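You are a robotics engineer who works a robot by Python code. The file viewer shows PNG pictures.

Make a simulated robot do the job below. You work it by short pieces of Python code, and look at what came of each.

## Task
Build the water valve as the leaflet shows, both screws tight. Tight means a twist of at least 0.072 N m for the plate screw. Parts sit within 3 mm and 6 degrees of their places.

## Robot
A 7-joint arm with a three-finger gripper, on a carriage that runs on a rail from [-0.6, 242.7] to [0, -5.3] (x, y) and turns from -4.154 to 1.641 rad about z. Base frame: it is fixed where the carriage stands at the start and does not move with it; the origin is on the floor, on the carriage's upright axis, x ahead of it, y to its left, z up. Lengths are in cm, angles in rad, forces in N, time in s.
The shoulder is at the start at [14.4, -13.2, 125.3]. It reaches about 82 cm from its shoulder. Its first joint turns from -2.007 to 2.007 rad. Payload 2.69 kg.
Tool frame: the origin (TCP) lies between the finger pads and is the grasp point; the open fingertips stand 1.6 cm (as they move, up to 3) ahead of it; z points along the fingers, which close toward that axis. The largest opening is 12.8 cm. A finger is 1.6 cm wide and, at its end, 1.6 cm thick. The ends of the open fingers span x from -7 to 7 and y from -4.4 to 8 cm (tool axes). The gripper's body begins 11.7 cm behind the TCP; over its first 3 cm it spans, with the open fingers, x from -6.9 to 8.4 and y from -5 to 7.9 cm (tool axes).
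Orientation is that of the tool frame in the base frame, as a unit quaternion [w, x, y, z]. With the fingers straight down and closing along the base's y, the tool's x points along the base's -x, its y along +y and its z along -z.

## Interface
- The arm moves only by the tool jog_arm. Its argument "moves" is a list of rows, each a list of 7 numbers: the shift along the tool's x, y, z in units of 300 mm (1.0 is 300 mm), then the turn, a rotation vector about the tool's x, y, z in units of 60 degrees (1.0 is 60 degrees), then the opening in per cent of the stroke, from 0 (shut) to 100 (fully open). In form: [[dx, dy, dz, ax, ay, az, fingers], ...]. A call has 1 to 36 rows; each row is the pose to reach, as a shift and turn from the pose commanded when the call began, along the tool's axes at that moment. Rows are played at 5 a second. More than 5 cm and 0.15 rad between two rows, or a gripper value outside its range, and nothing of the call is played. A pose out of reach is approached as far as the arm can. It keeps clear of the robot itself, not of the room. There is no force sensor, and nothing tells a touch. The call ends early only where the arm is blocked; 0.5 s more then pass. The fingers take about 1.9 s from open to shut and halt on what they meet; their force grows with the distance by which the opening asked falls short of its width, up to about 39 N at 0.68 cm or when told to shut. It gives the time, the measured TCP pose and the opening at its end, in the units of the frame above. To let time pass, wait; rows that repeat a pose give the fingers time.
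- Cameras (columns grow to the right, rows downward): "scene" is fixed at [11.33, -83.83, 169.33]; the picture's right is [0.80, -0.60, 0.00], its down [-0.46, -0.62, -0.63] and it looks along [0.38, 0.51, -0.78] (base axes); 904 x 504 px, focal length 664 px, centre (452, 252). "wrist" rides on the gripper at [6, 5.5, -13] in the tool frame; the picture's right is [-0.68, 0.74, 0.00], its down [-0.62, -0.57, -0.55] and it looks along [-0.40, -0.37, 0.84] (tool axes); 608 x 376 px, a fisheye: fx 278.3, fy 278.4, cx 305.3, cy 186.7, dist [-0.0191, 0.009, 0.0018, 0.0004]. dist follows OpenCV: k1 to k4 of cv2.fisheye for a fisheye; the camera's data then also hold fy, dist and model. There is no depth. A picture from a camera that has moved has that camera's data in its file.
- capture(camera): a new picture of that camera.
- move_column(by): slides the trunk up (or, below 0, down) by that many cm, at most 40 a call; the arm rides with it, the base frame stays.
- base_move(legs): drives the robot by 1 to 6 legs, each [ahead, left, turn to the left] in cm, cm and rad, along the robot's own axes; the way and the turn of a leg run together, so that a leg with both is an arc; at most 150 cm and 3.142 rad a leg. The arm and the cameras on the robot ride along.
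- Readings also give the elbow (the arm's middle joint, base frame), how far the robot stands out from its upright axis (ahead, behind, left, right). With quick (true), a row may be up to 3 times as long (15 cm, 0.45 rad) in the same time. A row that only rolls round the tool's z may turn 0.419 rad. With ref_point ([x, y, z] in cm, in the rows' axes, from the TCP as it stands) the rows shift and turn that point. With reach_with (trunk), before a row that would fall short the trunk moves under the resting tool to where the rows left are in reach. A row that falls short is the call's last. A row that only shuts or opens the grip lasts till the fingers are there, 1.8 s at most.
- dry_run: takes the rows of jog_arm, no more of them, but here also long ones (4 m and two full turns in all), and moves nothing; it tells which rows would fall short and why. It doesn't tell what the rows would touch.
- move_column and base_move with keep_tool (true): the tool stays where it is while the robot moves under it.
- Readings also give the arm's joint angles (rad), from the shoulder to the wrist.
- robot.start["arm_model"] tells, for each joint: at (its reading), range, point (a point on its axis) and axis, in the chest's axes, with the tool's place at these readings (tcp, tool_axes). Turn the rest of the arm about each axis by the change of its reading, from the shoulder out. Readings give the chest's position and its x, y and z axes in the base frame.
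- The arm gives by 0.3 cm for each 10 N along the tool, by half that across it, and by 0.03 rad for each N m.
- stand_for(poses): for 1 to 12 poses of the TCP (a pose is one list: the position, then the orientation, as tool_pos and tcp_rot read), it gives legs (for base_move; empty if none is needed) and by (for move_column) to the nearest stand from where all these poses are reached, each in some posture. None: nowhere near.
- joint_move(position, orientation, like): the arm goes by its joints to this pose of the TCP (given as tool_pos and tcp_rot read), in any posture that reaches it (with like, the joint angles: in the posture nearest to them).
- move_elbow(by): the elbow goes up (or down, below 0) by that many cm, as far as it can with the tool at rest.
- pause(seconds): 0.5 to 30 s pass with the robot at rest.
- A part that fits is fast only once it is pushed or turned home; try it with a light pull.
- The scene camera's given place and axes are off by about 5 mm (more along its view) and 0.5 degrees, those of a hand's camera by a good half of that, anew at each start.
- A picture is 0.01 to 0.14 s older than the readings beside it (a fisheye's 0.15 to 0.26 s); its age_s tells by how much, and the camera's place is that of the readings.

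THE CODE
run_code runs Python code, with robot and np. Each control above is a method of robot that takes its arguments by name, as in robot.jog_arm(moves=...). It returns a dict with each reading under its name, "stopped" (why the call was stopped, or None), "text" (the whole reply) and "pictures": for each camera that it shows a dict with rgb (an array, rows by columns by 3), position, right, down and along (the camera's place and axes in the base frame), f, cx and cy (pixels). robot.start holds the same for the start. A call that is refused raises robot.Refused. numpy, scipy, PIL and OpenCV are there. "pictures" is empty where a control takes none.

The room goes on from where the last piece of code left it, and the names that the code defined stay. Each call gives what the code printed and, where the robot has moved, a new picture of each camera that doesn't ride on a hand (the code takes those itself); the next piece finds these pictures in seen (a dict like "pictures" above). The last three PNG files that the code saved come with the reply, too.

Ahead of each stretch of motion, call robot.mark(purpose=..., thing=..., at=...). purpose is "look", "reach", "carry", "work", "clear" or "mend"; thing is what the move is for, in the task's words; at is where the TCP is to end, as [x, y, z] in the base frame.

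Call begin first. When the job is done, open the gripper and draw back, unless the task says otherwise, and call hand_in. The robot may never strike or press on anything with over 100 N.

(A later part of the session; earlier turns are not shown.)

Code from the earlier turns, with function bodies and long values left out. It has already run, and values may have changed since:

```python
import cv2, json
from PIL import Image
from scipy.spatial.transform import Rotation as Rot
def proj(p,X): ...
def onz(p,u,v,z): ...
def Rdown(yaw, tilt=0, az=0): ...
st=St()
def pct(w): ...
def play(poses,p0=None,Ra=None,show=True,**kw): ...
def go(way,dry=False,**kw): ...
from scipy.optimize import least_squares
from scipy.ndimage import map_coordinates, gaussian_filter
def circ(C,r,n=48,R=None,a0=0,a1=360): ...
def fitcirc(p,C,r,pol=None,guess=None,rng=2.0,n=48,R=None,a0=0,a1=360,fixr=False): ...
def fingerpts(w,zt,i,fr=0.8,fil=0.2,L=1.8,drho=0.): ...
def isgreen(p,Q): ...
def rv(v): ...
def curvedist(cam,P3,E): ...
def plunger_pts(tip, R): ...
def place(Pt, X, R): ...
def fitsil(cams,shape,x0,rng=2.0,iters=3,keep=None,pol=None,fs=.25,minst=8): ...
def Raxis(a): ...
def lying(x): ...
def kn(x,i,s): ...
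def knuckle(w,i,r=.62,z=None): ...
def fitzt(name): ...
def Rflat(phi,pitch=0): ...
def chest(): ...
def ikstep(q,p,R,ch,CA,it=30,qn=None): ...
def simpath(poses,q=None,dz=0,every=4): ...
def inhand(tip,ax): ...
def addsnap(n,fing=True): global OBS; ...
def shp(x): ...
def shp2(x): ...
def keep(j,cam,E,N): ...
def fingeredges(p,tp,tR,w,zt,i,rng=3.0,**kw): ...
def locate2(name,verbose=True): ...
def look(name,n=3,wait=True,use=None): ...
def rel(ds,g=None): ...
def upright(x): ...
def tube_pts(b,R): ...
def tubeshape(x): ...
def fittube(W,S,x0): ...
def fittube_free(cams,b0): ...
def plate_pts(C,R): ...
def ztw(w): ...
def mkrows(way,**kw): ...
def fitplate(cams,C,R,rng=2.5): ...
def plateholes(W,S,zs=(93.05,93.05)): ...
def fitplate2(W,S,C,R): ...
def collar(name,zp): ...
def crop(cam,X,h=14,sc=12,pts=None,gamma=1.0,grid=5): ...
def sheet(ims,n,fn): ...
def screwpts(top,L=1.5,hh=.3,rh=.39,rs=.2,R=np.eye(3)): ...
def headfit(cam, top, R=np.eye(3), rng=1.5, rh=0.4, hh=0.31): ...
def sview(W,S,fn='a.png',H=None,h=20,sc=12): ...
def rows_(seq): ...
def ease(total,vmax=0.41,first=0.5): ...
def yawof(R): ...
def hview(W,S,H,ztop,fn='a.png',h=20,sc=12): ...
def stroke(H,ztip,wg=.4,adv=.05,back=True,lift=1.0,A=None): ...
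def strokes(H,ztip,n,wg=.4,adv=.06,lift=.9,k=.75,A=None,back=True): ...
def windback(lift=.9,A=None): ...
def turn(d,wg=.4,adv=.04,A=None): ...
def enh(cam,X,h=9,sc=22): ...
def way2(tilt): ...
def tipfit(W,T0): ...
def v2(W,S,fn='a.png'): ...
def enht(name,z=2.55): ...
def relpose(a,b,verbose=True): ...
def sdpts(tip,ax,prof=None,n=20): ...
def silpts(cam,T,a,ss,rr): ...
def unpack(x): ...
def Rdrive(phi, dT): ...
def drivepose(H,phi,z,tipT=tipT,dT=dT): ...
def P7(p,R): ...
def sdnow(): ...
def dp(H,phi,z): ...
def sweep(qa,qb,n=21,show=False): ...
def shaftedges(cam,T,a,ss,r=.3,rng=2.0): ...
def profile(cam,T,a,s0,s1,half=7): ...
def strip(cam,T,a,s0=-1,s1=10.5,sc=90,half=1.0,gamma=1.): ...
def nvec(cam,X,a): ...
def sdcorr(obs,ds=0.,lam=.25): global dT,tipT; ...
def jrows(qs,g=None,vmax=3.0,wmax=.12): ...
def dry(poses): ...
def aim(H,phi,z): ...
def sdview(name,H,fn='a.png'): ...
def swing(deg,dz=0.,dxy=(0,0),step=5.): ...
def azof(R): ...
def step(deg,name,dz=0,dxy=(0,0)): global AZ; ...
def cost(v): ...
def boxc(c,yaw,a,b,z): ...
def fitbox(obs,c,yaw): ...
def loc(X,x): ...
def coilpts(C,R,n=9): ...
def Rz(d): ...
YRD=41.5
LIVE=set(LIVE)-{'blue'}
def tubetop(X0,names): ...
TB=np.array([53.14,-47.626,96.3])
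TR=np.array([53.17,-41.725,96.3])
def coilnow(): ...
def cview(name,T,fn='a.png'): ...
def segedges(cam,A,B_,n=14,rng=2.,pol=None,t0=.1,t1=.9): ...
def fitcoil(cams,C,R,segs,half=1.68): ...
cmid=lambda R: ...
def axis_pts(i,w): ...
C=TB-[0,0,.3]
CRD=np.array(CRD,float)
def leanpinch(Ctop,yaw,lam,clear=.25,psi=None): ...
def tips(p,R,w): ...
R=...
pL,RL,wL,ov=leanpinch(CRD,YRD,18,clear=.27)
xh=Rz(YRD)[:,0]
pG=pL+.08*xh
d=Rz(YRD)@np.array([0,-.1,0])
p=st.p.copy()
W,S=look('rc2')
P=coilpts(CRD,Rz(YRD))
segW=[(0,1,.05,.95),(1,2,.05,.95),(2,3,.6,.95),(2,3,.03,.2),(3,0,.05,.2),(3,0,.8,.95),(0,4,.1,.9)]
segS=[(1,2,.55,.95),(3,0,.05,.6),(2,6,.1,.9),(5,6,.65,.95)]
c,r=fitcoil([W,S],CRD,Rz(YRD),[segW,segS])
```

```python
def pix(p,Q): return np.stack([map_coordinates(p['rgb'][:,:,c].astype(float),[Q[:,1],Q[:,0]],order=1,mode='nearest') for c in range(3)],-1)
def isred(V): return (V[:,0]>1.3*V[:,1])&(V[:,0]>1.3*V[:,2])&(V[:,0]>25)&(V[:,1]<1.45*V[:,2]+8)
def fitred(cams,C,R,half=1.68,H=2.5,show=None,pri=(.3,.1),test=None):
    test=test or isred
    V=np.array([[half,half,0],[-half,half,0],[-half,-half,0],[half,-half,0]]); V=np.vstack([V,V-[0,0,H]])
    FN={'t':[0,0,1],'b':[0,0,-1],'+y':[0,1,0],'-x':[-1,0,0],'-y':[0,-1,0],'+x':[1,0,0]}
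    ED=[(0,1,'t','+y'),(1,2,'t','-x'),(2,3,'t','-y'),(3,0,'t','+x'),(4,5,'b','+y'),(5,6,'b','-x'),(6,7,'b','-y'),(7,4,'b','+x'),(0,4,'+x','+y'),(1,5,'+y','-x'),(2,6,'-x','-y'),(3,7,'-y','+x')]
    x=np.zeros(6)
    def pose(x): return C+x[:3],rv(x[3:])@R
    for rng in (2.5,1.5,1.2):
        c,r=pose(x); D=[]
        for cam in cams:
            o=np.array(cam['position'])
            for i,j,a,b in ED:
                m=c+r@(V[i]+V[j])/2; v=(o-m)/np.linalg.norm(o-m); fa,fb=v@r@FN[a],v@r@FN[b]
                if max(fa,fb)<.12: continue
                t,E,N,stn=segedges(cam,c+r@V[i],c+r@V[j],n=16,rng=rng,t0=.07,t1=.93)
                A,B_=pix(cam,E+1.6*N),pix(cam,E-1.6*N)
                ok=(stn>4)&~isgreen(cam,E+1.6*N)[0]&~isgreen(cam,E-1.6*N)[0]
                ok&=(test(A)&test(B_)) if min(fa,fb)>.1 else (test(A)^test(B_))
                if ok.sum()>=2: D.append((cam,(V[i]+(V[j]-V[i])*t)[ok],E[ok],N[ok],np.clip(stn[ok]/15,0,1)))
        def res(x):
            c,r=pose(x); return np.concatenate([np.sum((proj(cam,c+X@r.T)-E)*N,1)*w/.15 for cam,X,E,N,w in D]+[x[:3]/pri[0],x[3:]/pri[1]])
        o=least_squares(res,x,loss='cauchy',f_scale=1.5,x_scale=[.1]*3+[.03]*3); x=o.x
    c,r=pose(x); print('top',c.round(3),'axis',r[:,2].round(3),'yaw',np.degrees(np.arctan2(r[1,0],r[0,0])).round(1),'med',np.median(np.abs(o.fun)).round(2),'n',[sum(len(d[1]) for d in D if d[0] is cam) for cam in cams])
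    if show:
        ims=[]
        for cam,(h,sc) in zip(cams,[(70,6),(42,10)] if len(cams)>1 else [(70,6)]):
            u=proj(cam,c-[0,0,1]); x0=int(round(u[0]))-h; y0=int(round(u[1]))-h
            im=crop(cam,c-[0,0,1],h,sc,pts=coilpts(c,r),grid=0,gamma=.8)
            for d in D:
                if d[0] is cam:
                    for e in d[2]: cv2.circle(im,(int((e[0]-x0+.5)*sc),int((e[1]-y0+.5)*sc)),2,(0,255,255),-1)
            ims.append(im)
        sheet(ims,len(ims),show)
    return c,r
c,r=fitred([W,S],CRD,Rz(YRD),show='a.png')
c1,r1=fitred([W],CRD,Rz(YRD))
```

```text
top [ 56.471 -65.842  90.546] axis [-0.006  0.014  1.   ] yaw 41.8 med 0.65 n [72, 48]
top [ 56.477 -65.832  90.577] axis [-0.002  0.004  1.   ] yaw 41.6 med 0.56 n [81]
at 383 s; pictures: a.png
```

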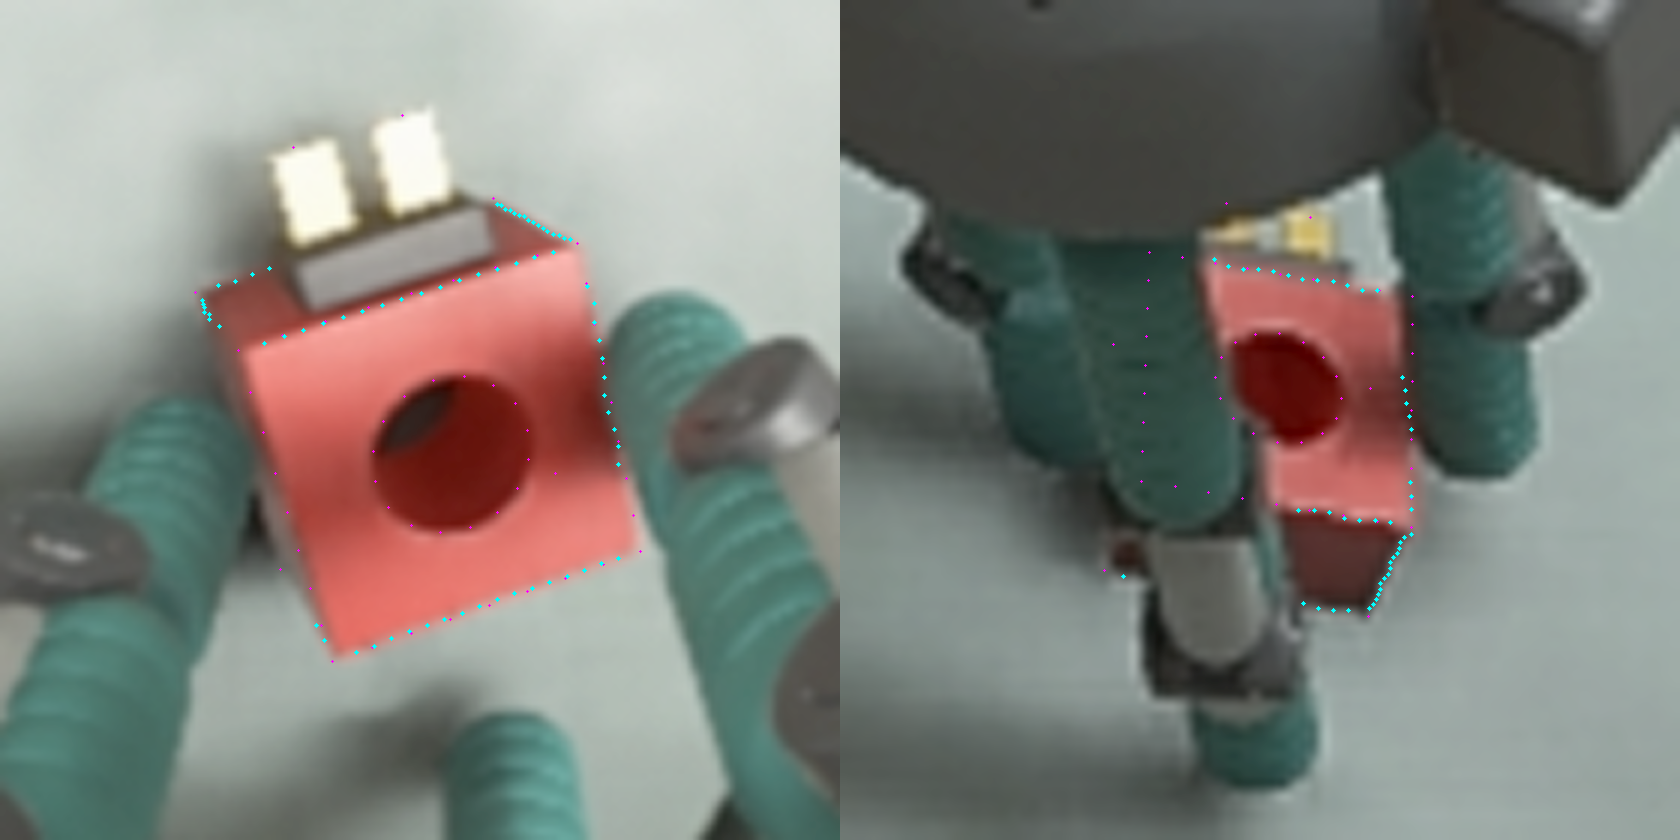

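```python
CTt=st.R.T@(c-st.p); RCt=st.R.T@r
C2=np.array([49.4,-57.9,90.52]); d=C2-c; d[2]=0
p=st.p.copy()
robot.mark(purpose='carry',thing='red coil',at=[float(x) for x in p+d])
go([(p+d*.04+[0,0,.7],None,None),(p+d*.2+[0,0,1.0],None,None),(p+d*.85+[0,0,1.0],None,None),(p+d*.98+[0,0,.55],None,None),(p+d+[0,0,.0],None,None)],vmax=1.7)
W,S=look('rc3'); C,R=coilnow(); print(C.round(3))
c,r=fitred([W,S],C,R,show='a.png')
```

```text
t 384.8 p [47.96, -58.43, 92.33] rot [0.161, 0.802, 0.575, 0.017] w 4.43 q [0.482, -0.52, 0.944, 1.518, -0.229, 0.417, 1.19] chest [0.01, -5.11, 120.91] stop None
rc3 est2 [ 47.864 -58.378  92.476] corr [ 0.0786  0.0403  0.0775 -0.0004  0.0014 -0.0008] [46, 10, 33] cost 22.0
   feats {'bolt2': 0.28, 'w2': 0.33, 'w4': 0.08} axis [ 0.2098 -0.2384 -0.9482] w 4.43
[ 49.46  -58.052  90.878]
top [ 49.392 -58.039  90.678] axis [-0.079  0.101  0.992] yaw 42.1 med 1.22 n [88, 60]
at 385 s; pictures: scene, a.png
```

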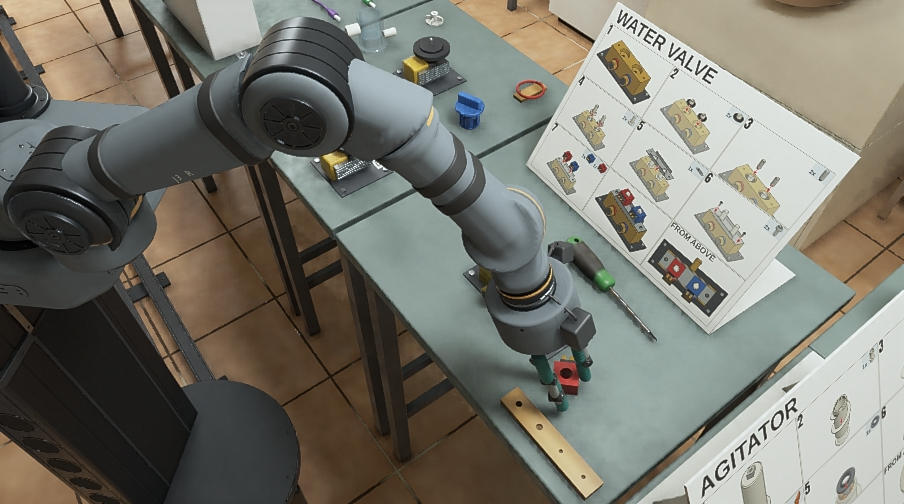

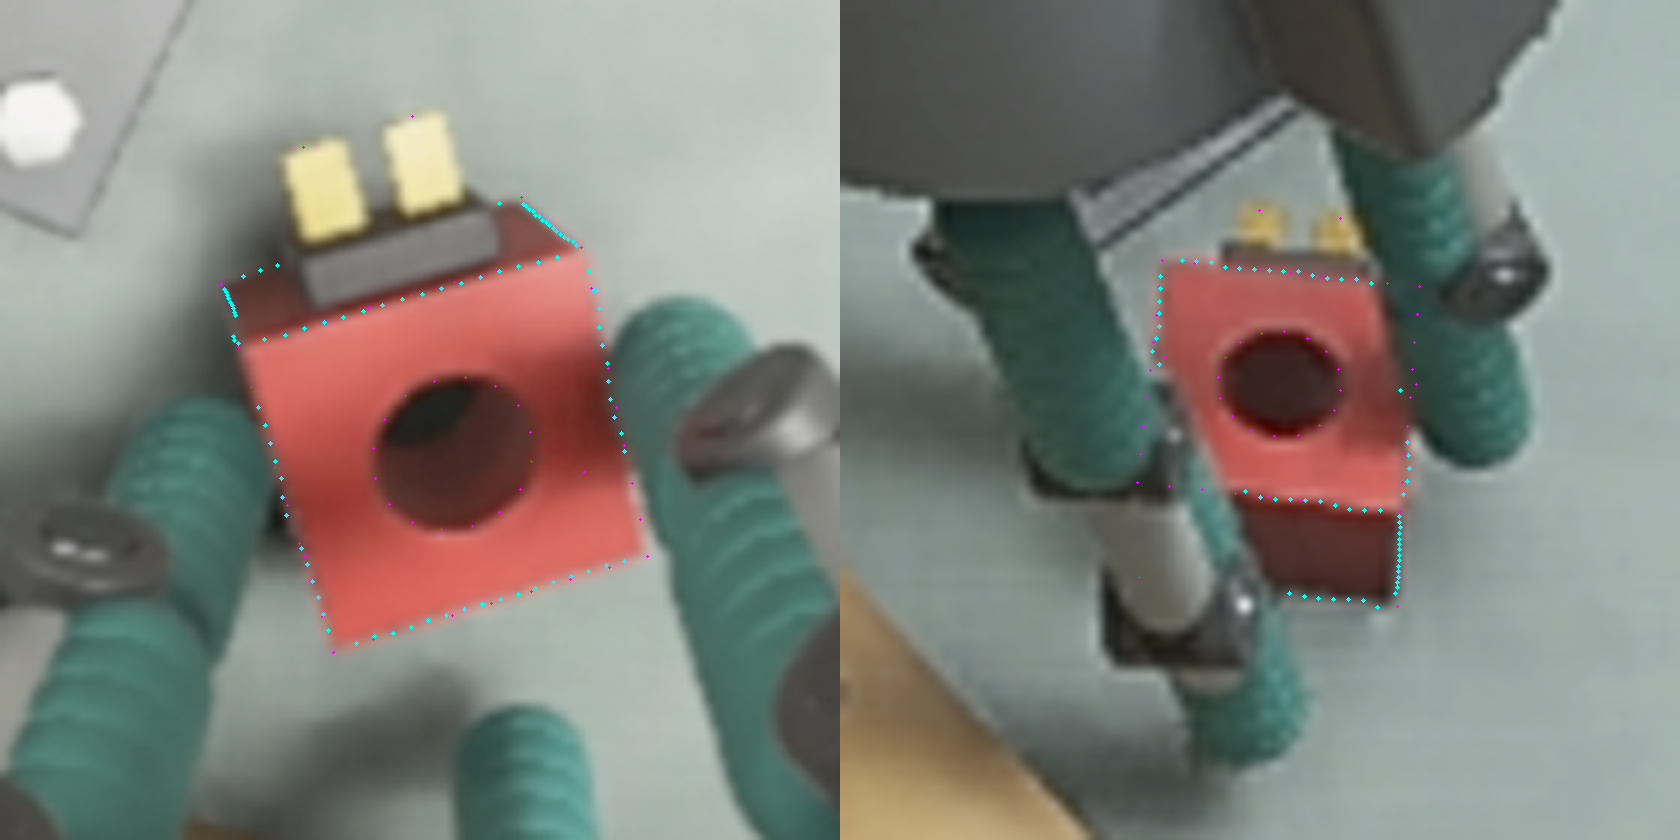

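```python
e=c+r@[0,1.7,-2.5]; y2=float(np.degrees(np.arctan2(r[1,0],r[0,0]))); print('low edge',e.round(2))
C2=e-Rz(y2)@[0,1.7,0]; C2[2]=90.52; print(C2.round(2),y2)
def uppinch(C,yaw,xo=.05):
    R=Rdown(yaw-150); return C+Rz(yaw)@[-1.43+xo,0,1.4],R
pU,RU=uppinch(C2,y2)
def boxd(P,C,Rc,h=(1.7,1.7,1.25)):
    L=np.abs((P-(C-Rc[:,2]*1.25))@Rc)-h; return (np.linalg.norm(np.maximum(L,0),axis=1)+np.minimum(L.max(1),0)).min()
def fingbody(p,R,w):
    out=[]
    for i in range(3):
        P,cc=fingerpts(w,ztw(w),i,fr=.78,fil=.2); P=np.vstack([P]+[circ(cc+[0,0,ztw(w)-h],.8,36) for h in np.arange(.4,3.1,.2)]); out.append(p+P@R.T)
    return out
p=st.p.copy(); g=pct(5.8)
poses=[(p,st.R,pct(4.9)),(p+[0,0,.15],st.R,g)]+mkrows([(pU,RU,g)],p0=p+[0,0,.15],g0=g,wmax=.08)
for pp,RR,gg in poses:
    F=fingbody(pp,RR,gg*.128); print(pp.round(2),[round(boxd(f,C2,Rz(y2)),2) for f in F],round(min(f[:,2].min() for f in F),2))
dry(poses); simpath(poses,every=2)
```

```text
low edge [ 48.46 -57.04  87.98]
[ 49.6  -58.3   90.52] 42.12119615646086
[ 47.86 -58.38  92.48] [np.float64(0.03), np.float64(0.41), np.float64(2.1)] 88.55
[ 47.86 -58.38  92.63] [np.float64(0.47), np.float64(0.79), np.float64(2.55)] 88.6
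[ 47.9  -58.42  92.59] [np.float64(0.45), np.float64(0.79), np.float64(2.55)] 88.61
[ 47.99 -58.53  92.5 ] [np.float64(0.43), np.float64(0.79), np.float64(2.55)] 88.64
[ 48.14 -58.71  92.35] [np.float64(0.46), np.float64(0.79), np.float64(2.56)] 88.7
[ 48.3  -58.89  92.2 ] [np.float64(0.51), np.float64(0.78), np.float64(2.57)] 88.78
[ 48.44 -59.07  92.05] [np.float64(0.6), np.float64(0.75), np.float64(2.57)] 88.86
[ 48.54 -59.19  91.95] [np.float64(0.68), np.float64(0.72), np.float64(2.58)] 88.93
[ 48.58 -59.23  91.92] [np.float64(0.7), np.float64(0.7), np.float64(2.58)] 88.96
9 every row is in reach
0 [ 0.48 -0.52  0.94  1.53 -0.23  0.41  1.2 ] 0.0 elbow [ 29. -40. 135.] wrist [ 42. -52. 119.]
2 [ 0.48 -0.51  0.95  1.5  -0.22  0.46  1.16] 0.0 elbow [ 29. -41. 135.] wrist [ 42. -52. 119.]
4 [ 0.42 -0.43  1.02  1.29 -0.23  0.74  0.99] 0.01 elbow [ 30. -41. 133.] wrist [ 45. -55. 120.]
6 [ 0.31 -0.27  1.17  0.94 -0.31  1.14  0.8 ] 0.0 elbow [ 32. -42. 129.] wrist [ 47. -58. 120.]
8 [ 0.24 -0.18  1.27  0.72 -0.39  1.37  0.69] 0.0 elbow [ 33. -43. 126.] wrist [ 49. -59. 120.]
at 385 s; pictures: scene
```

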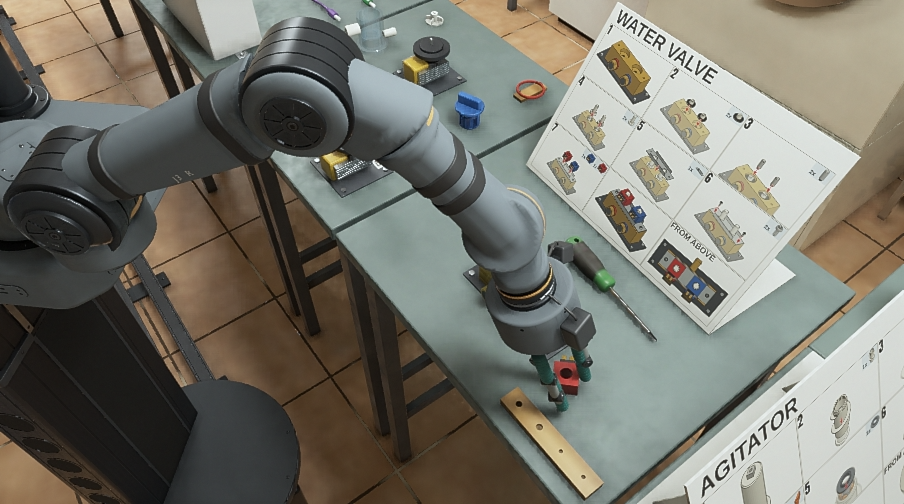

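```python
robot.mark(purpose='reach',thing='red coil',at=[float(x) for x in pU])
p0=np.array([47.83,-58.28,92.2])
poses=[(p0+[0,0,.1],st.R,pct(4.9)),(p0+[0.02,-.05,.25],st.R,g)]+mkrows([(pU,RU,g)],p0=p0+[0.02,-.05,.25],g0=g,wmax=.08)
play(poses,p0=p0)
W,S=look('rc4')
c,r=fitred([W,S],C2,Rz(y2),show='a.png')
y2=float(np.degrees(np.arctan2(r[1,0],r[0,0]))); pU,RU=uppinch(np.array([c[0],c[1],90.52]),y2)
print('off',(pU-st.p).round(3),np.degrees(Rot.from_matrix(RU@st.R.T).as_rotvec()).round(2))
```

```text
t 387.8 p [48.55, -59.14, 91.82] rot [-0.004, 0.808, 0.589, 0.001] w 5.78 q [0.225, -0.164, 1.281, 0.695, -0.391, 1.384, 0.675] chest [0.08, -5.14, 120.89] stop None
rc4 est2 [ 48.555 -59.155  91.776] corr [ 0.0028 -0.0088 -0.036  -0.      0.0008 -0.0019] [34, 24, 16] cost 10.1
   feats {'bolt2': 0.36, 'w2': 0.23, 'w4': 0.08} axis [-0.0031  0.0056 -1.    ] w 5.78
top [ 49.691 -58.234  90.56 ] axis [-0.006  0.025  1.   ] yaw 42.7 med 0.52 n [36, 19]
off [ 0.121 -0.016  0.144] [-0.32 -0.18  0.5 ]
at 388 s; pictures: scene, a.png
```

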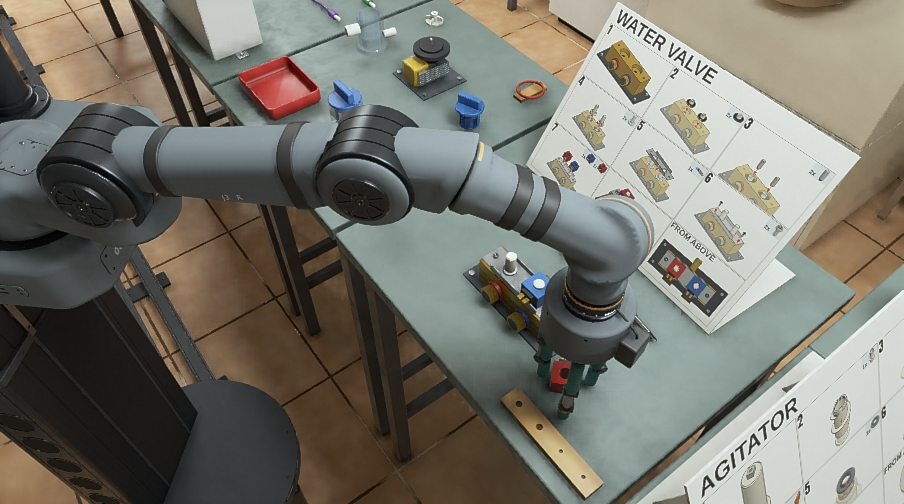

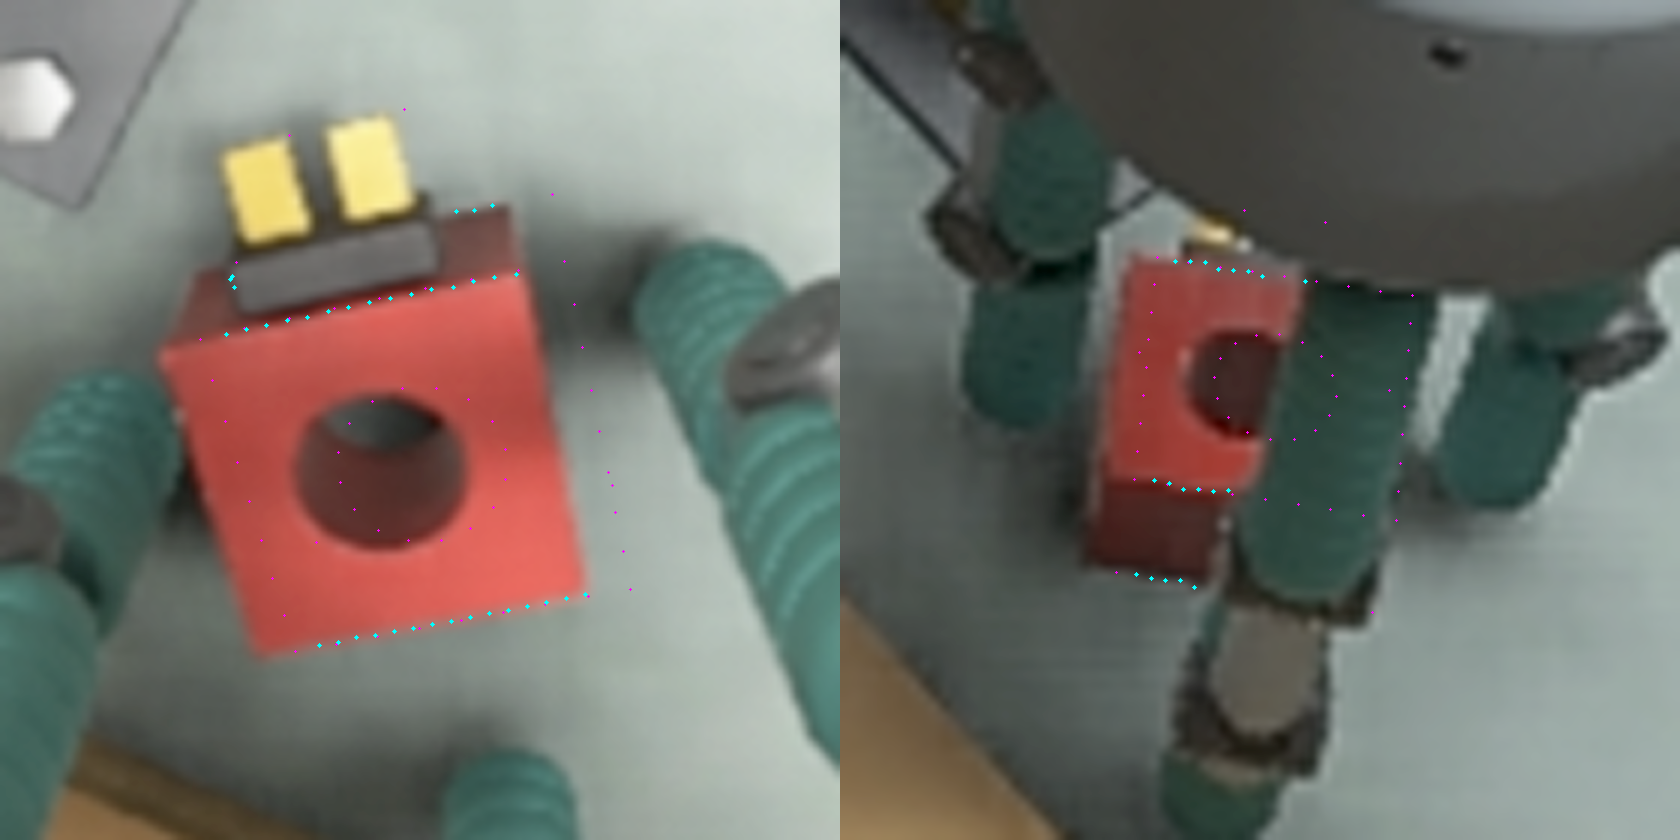

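```python
c,r=fitred([W,S],c+Rz(y2)@[0,.45,0],Rz(y2),show='a.png')
y2=float(np.degrees(np.arctan2(r[1,0],r[0,0]))); pU,RU=uppinch(np.array([c[0],c[1],90.52]),y2)
print('off',(pU-st.p).round(3),np.degrees(Rot.from_matrix(RU@st.R.T).as_rotvec()).round(2))
```

```text
top [ 49.418 -57.958  90.522] axis [0.025 0.002 1.   ] yaw 42.0 med 1.1 n [86, 43]
off [-0.164  0.274  0.144] [-0.32 -0.17 -0.27]
at 388 s; pictures: a.png
```

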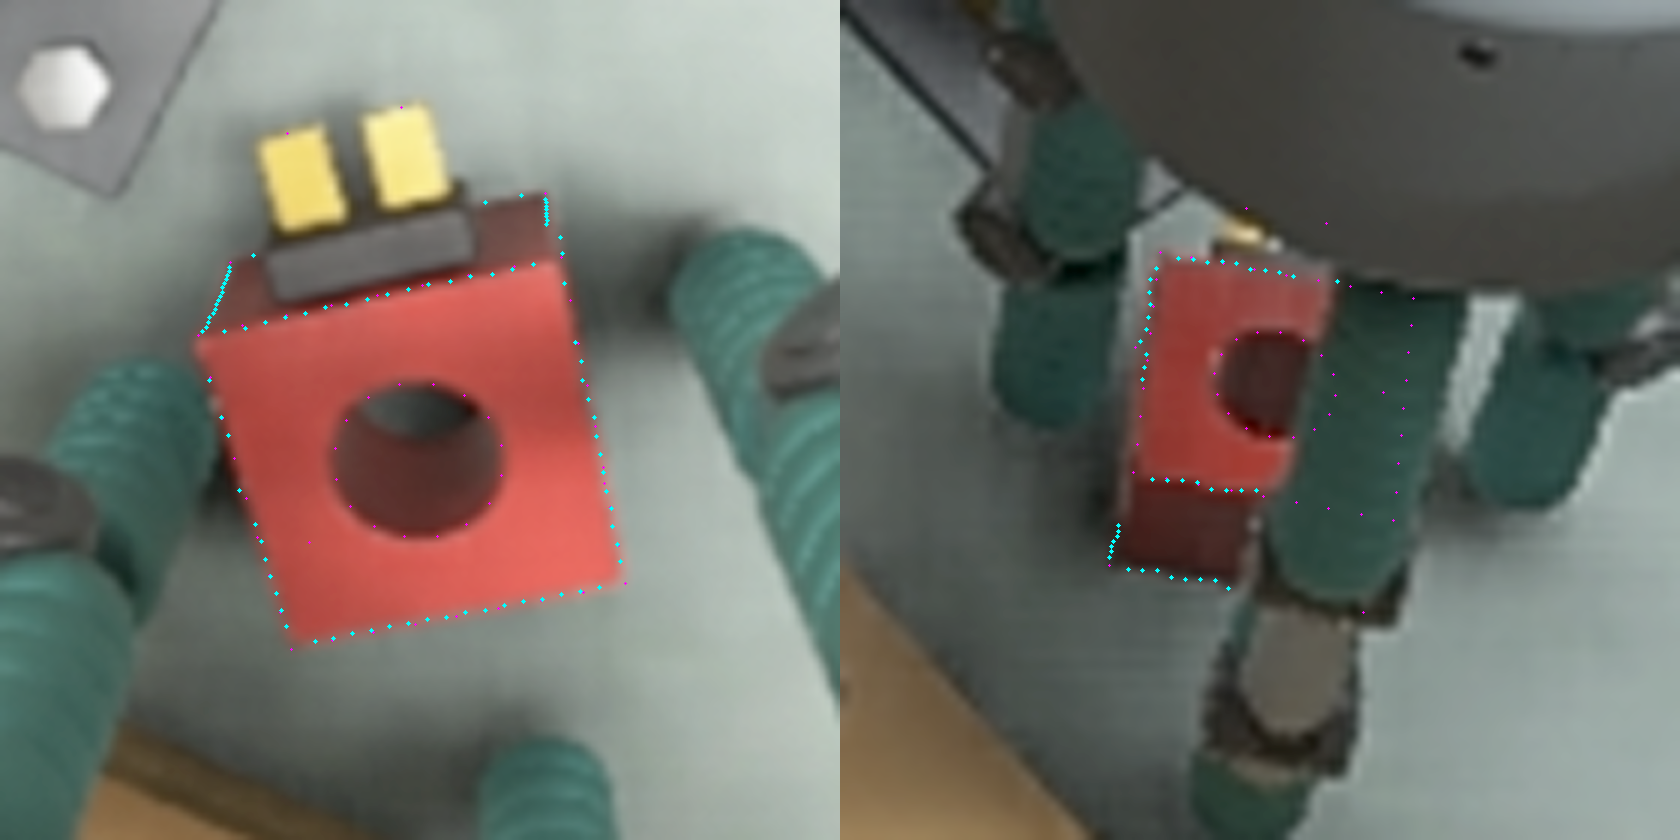

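```python
play([((st.p+pU)/2,RU,pct(5.3)),(pU,RU,pct(4.8)),(pU,RU,pct(4.45)),(pU,RU,pct(3.72)),(pU,RU,pct(3.72))])
W,S=look('rc5')
c,r=fitred([W,S],c,Rz(y2),show='a.png')
cw,rw=fitred([W],c,Rz(y2))
cl,rl=fitred([W],np.array([c[0],c[1],90.52]),Rz(y2),pri=(.3,np.array([.001,.001,.1])))
print(st.R.T@(cl-st.p))
```

```text
t 390.2 p [48.41, -58.9, 91.95] rot [-0.001, 0.808, 0.589, 0.001] w 4.13 q [0.244, -0.188, 1.25, 0.761, -0.374, 1.335, 0.7] chest [0.08, -5.16, 120.89] stop None
rc5 est2 [ 48.353 -58.95   91.922] corr [ 0.0003  0.0355  0.0037  0.0006  0.0012 -0.0006] [22, 27, 20] cost 13.2
   feats {'bolt2': 0.11, 'w2': 0.27, 'w4': 0.12} axis [ 0.0001  0.0032 -1.    ] w 4.13
top [ 49.409 -57.981  90.549] axis [0.011 0.011 1.   ] yaw 42.3 med 0.67 n [88, 43]
top [ 49.427 -57.968  90.602] axis [0.001 0.013 1.   ] yaw 42.6 med 0.63 n [87]
top [ 49.43  -57.967  90.609] axis [0.   0.01 1.  ] yaw 42.6 med 0.68 n [86]
[1.26212593 0.72421571 1.31640102]
at 391 s; pictures: scene, a.png
```

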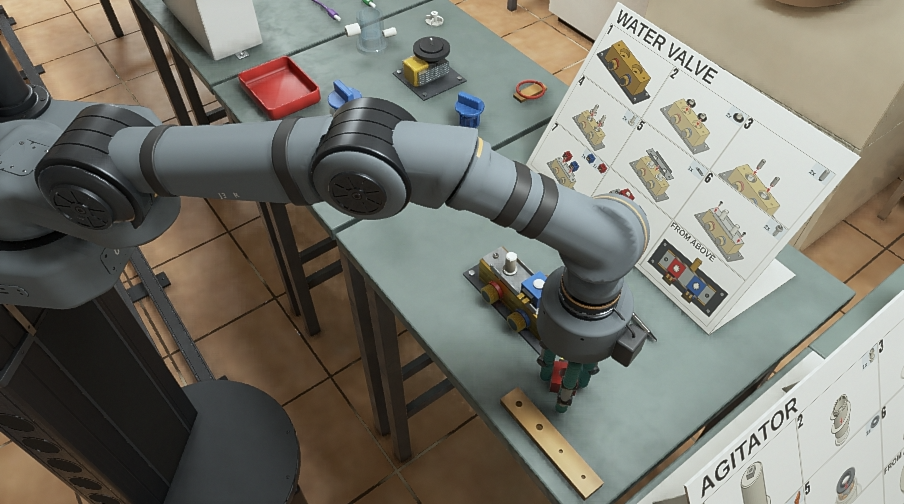

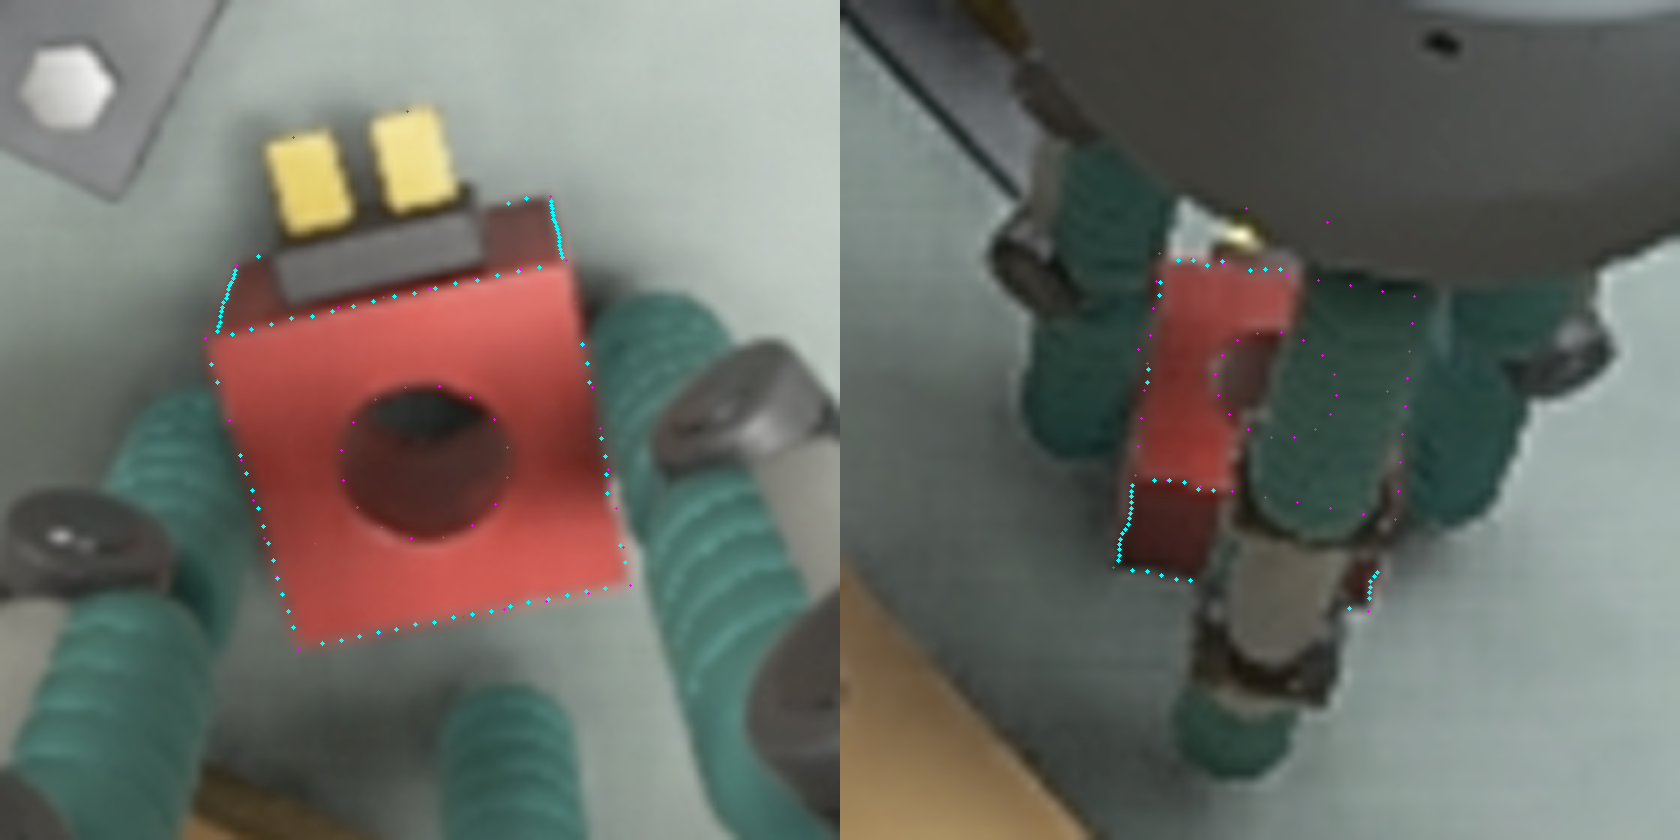

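```python
cb,rb,e,_=fitcirc(W,np.array([c[0],c[1],90.52]),.84,None,rng=2); Xb=onz(W,cb[0],cb[1],90.52); print('bore',Xb.round(3),rb,e)
hy=np.degrees(np.arctan2(st.R[1,1],st.R[0,1]))-90+150; print('hand says yaw',hy)
c9,r9=fitred([W],np.array([c[0],c[1],90.52]),Rz(y2),half=1.69,pri=(np.array([.3,.3,.001]),np.array([.0003,.0003,.1])))
Cg=np.array([*((Xb[:2]+c9[:2])/2),90.52]); yg=(hy+np.degrees(np.arctan2(r9[1,0],r9[0,0])))/2
CTt=st.R.T@(Cg-st.p); RCt=st.R.T@Rz(yg); print(CTt,yg)
REF=dict(C=st.R.T@(cw-st.p),R=st.R.T@rw,bore=cb,W=W)
def hold(C,yaw): 
    R=Rz(yaw)@RCt.T; return place(CTt,C,R),R
way=[(*hold(C,y),None) for C,y in [([49.42,-57.85,92.8],50),([49.9,-56.2,98.3],88),([51.3,-51.5,100.6],130),([52.8,-44,100.6],172),([53.13,-41.725,99.3],180)]]
poses=mkrows(way,vmax=2.6,wmax=.13); dry(poses); simpath(poses,every=5)
```

```text
bore [ 49.396 -57.99   90.52 ] 0.8212532302654819 0.10007933981762121
hand says yaw 42.14649878401647
top [ 49.397 -57.991  90.52 ] axis [0. 0. 1.] yaw 42.4 med 0.69 n [87]
[1.22920269 0.69991318 1.40534618] 42.26527251235048
21 every row is in reach
0 [ 0.25 -0.19  1.24  0.76 -0.38  1.35  0.67] 0.0 elbow [ 33. -43. 127.] wrist [ 48. -59. 120.]
5 [ 0.24 -0.21  1.15  0.7  -0.45  1.54  0.02] 0.0 elbow [ 33. -42. 129.] wrist [ 50. -58. 126.]
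10 [ 0.26 -0.31  1.05  0.79 -0.46  1.55 -0.53] 0.0 elbow [ 33. -40. 132.] wrist [ 51. -54. 129.]
15 [ 0.31 -0.5   0.94  0.99 -0.42  1.44 -0.98] 0.0 elbow [ 34. -36. 135.] wrist [ 53. -48. 130.]
20 [ 0.35 -0.7   0.89  1.16 -0.36  1.29 -1.28] 0.0 elbow [ 34. -33. 136.] wrist [ 55. -42. 129.]
at 391 s; pictures: scene
```

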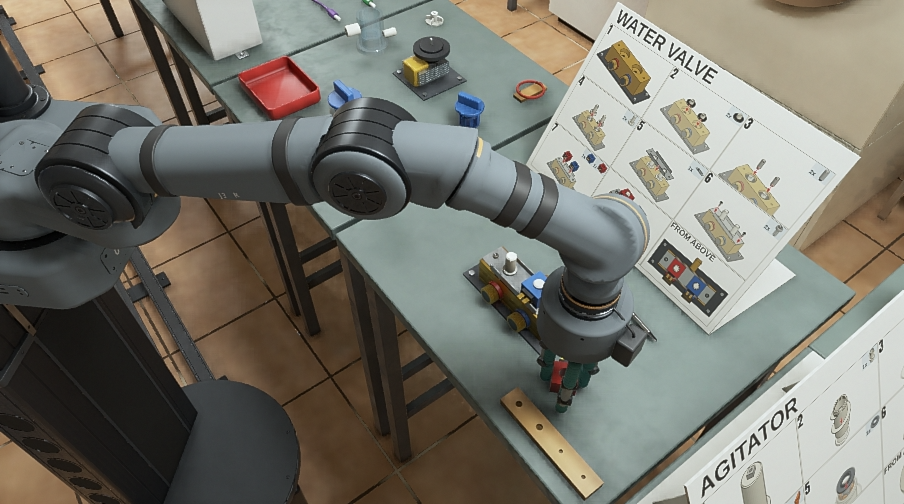

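```python
robot.mark(purpose='carry',thing='red coil',at=[float(x) for x in hold([53.1,-41.725,96.0],180)[0]])
play(poses)
W,S=look('rc6'); C,R=coilnow(); print('model',C.round(3),R[:,2].round(3),np.degrees(np.arctan2(R[1,0],R[0,0])).round(1))
c,r=fitred([W,S],C,R,half=1.69,show='a.png')
cb2=fitcirc(W,C,.84,None,rng=2)[0]; print('bore px moved',(cb2-REF['bore']).round(2))
Image.fromarray(W['rgb']).resize((1216,752)).save('w.png')
```

```text
t 395.3 p [54.65, -41.7, 100.74] rot [-0.002, -0.255, 0.967, 0.001] w 4.13 q [0.326, -0.66, 0.883, 1.159, -0.363, 1.299, -1.293] chest [-0.01, -4.98, 120.63] stop None
rc6 est2 [ 54.667 -41.71  100.694] corr [-0.0141 -0.0647 -0.0069  0.0003  0.0049 -0.0001] [14, 22, 28] cost 16.1
   feats {'bolt1': 0.09, 'bolt2': 0.32, 'bolt3': 0.26, 'w1': 0.24, 'w2': 0.15, 'w3': 0.17, 'w4': 0.1} axis [-0.0065  0.0003 -1.    ] w 4.13
model [ 53.244 -41.703  99.298] [ 0.004 -0.003  1.   ] 179.5
top [ 53.251 -41.705  99.268] axis [-0.005  0.016  1.   ] yaw 178.8 med 1.25 n [74, 74]
bore px moved [-0.03  0.  ]
at 396 s; pictures: scene, a.png, w.png
```

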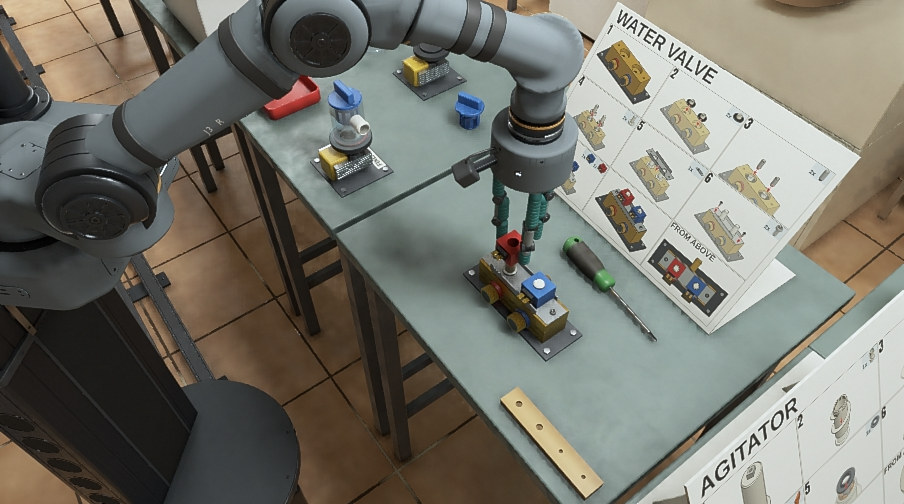

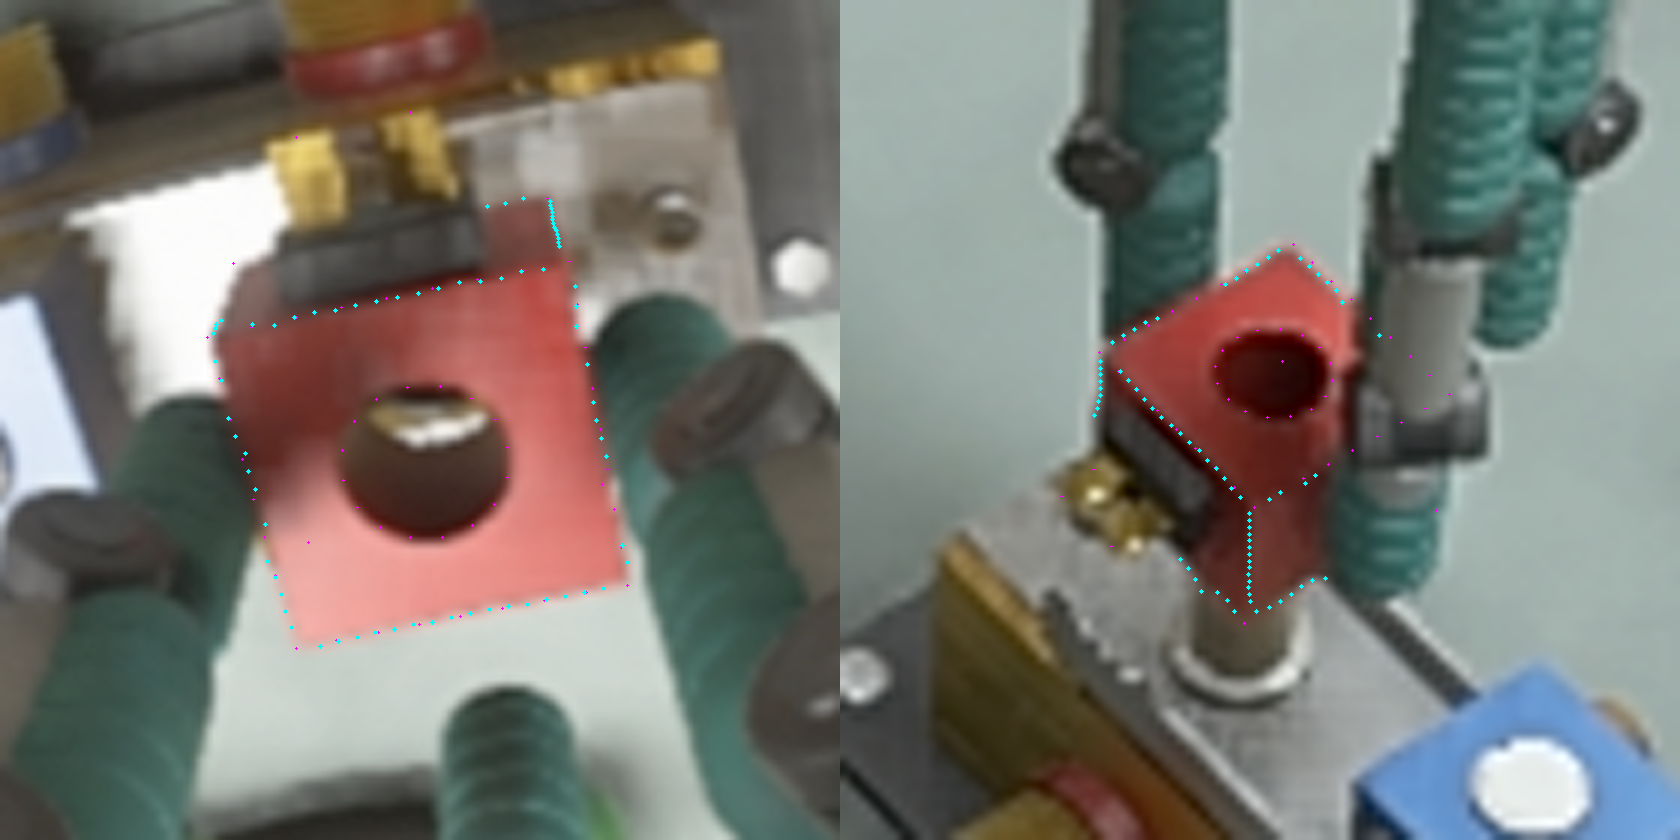

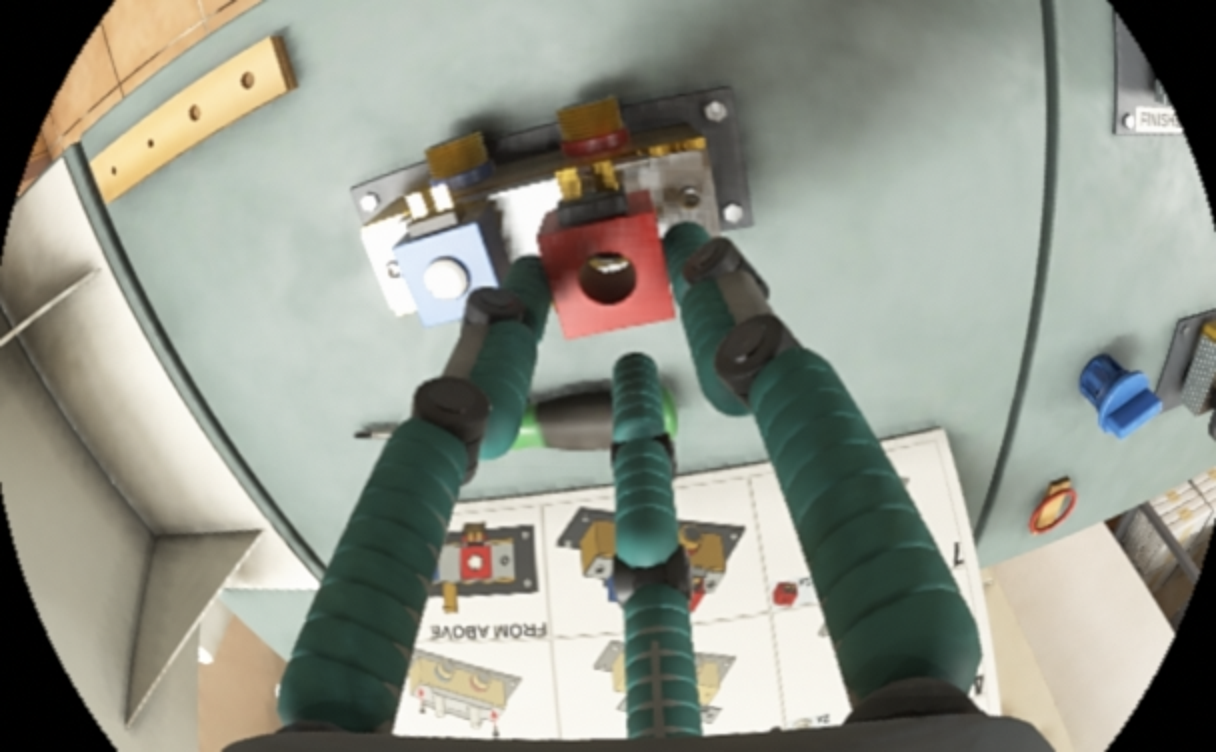

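```python
cb=fitcirc(W,TB,.75,None,rng=2); print('blue tube seen at',onz(W,*cb[0],96.3).round(3),cb[1:3])
pa,Ra_=hold([53.15,-41.725,99.15],180); pb,_=hold([53.15,-41.725,98.2],180)
go([(pa,Ra_,None),(pb,Ra_,None)],vmax=.4,wmax=.02)
def rview(name):
    W,S=look(name); C,R=coilnow(); print('model',C.round(3),'bottom',(C-2.5*R[:,2]).round(3),R[:,2].round(3),np.degrees(np.arctan2(R[1,0],R[0,0])).round(1))
    c,r=fitred([W,S],C,R,half=1.69)
    cb2=fitcirc(W,C,.84,None,rng=2)[0]; print('bore px moved',(cb2-REF['bore']).round(2))
    cb=fitcirc(W,TB,.75,None,rng=2); print('blue tube seen at',onz(W,*cb[0],96.3).round(3))
    P=np.vstack([coilpts(C,R),circ(TR,.75,20)])
    sheet([crop(W,C-[0,0,1],70,6,pts=P,grid=0,gamma=.8),crop(S,C-[0,0,1.5],30,14,pts=P,grid=0,gamma=.8)],2,'a.png'); return W,S
W,S=rview('rc7')
```

```text
blue tube seen at [ 53.122 -47.573  96.3  ] (np.float64(0.7327800536948488), 0.10790360591903592)
t 397.0 p [54.68, -41.76, 99.52] rot [-0.002, -0.259, 0.966, -0.005] w 4.13 q [0.34, -0.684, 0.897, 1.185, -0.356, 1.241, -1.265] chest [-0.03, -4.99, 120.63] stop None
rc7 est2 [ 54.586 -41.738  99.526] corr [ 0.0073 -0.0583 -0.0151 -0.0002  0.003  -0.002 ] [15, 24, 27] cost 13.2
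   feats {'bolt1': 0.23, 'bolt2': 0.31, 'bolt3': 0.2, 'w1': 0.13, 'w2': 0.09, 'w3': 0.07} axis [-0.0036 -0.0109 -0.9999] w 4.13
model [ 53.166 -41.758  98.126] bottom [ 53.163 -41.78   95.626] [0.001 0.009 1.   ] 180.0
top [ 53.18  -41.753  98.085] axis [-0.005  0.008  1.   ] yaw -179.7 med 1.25 n [76, 53]
bore px moved [-0.1  0. ]
blue tube seen at [ 53.123 -47.593  96.3  ]
at 398 s; pictures: scene, a.png
```

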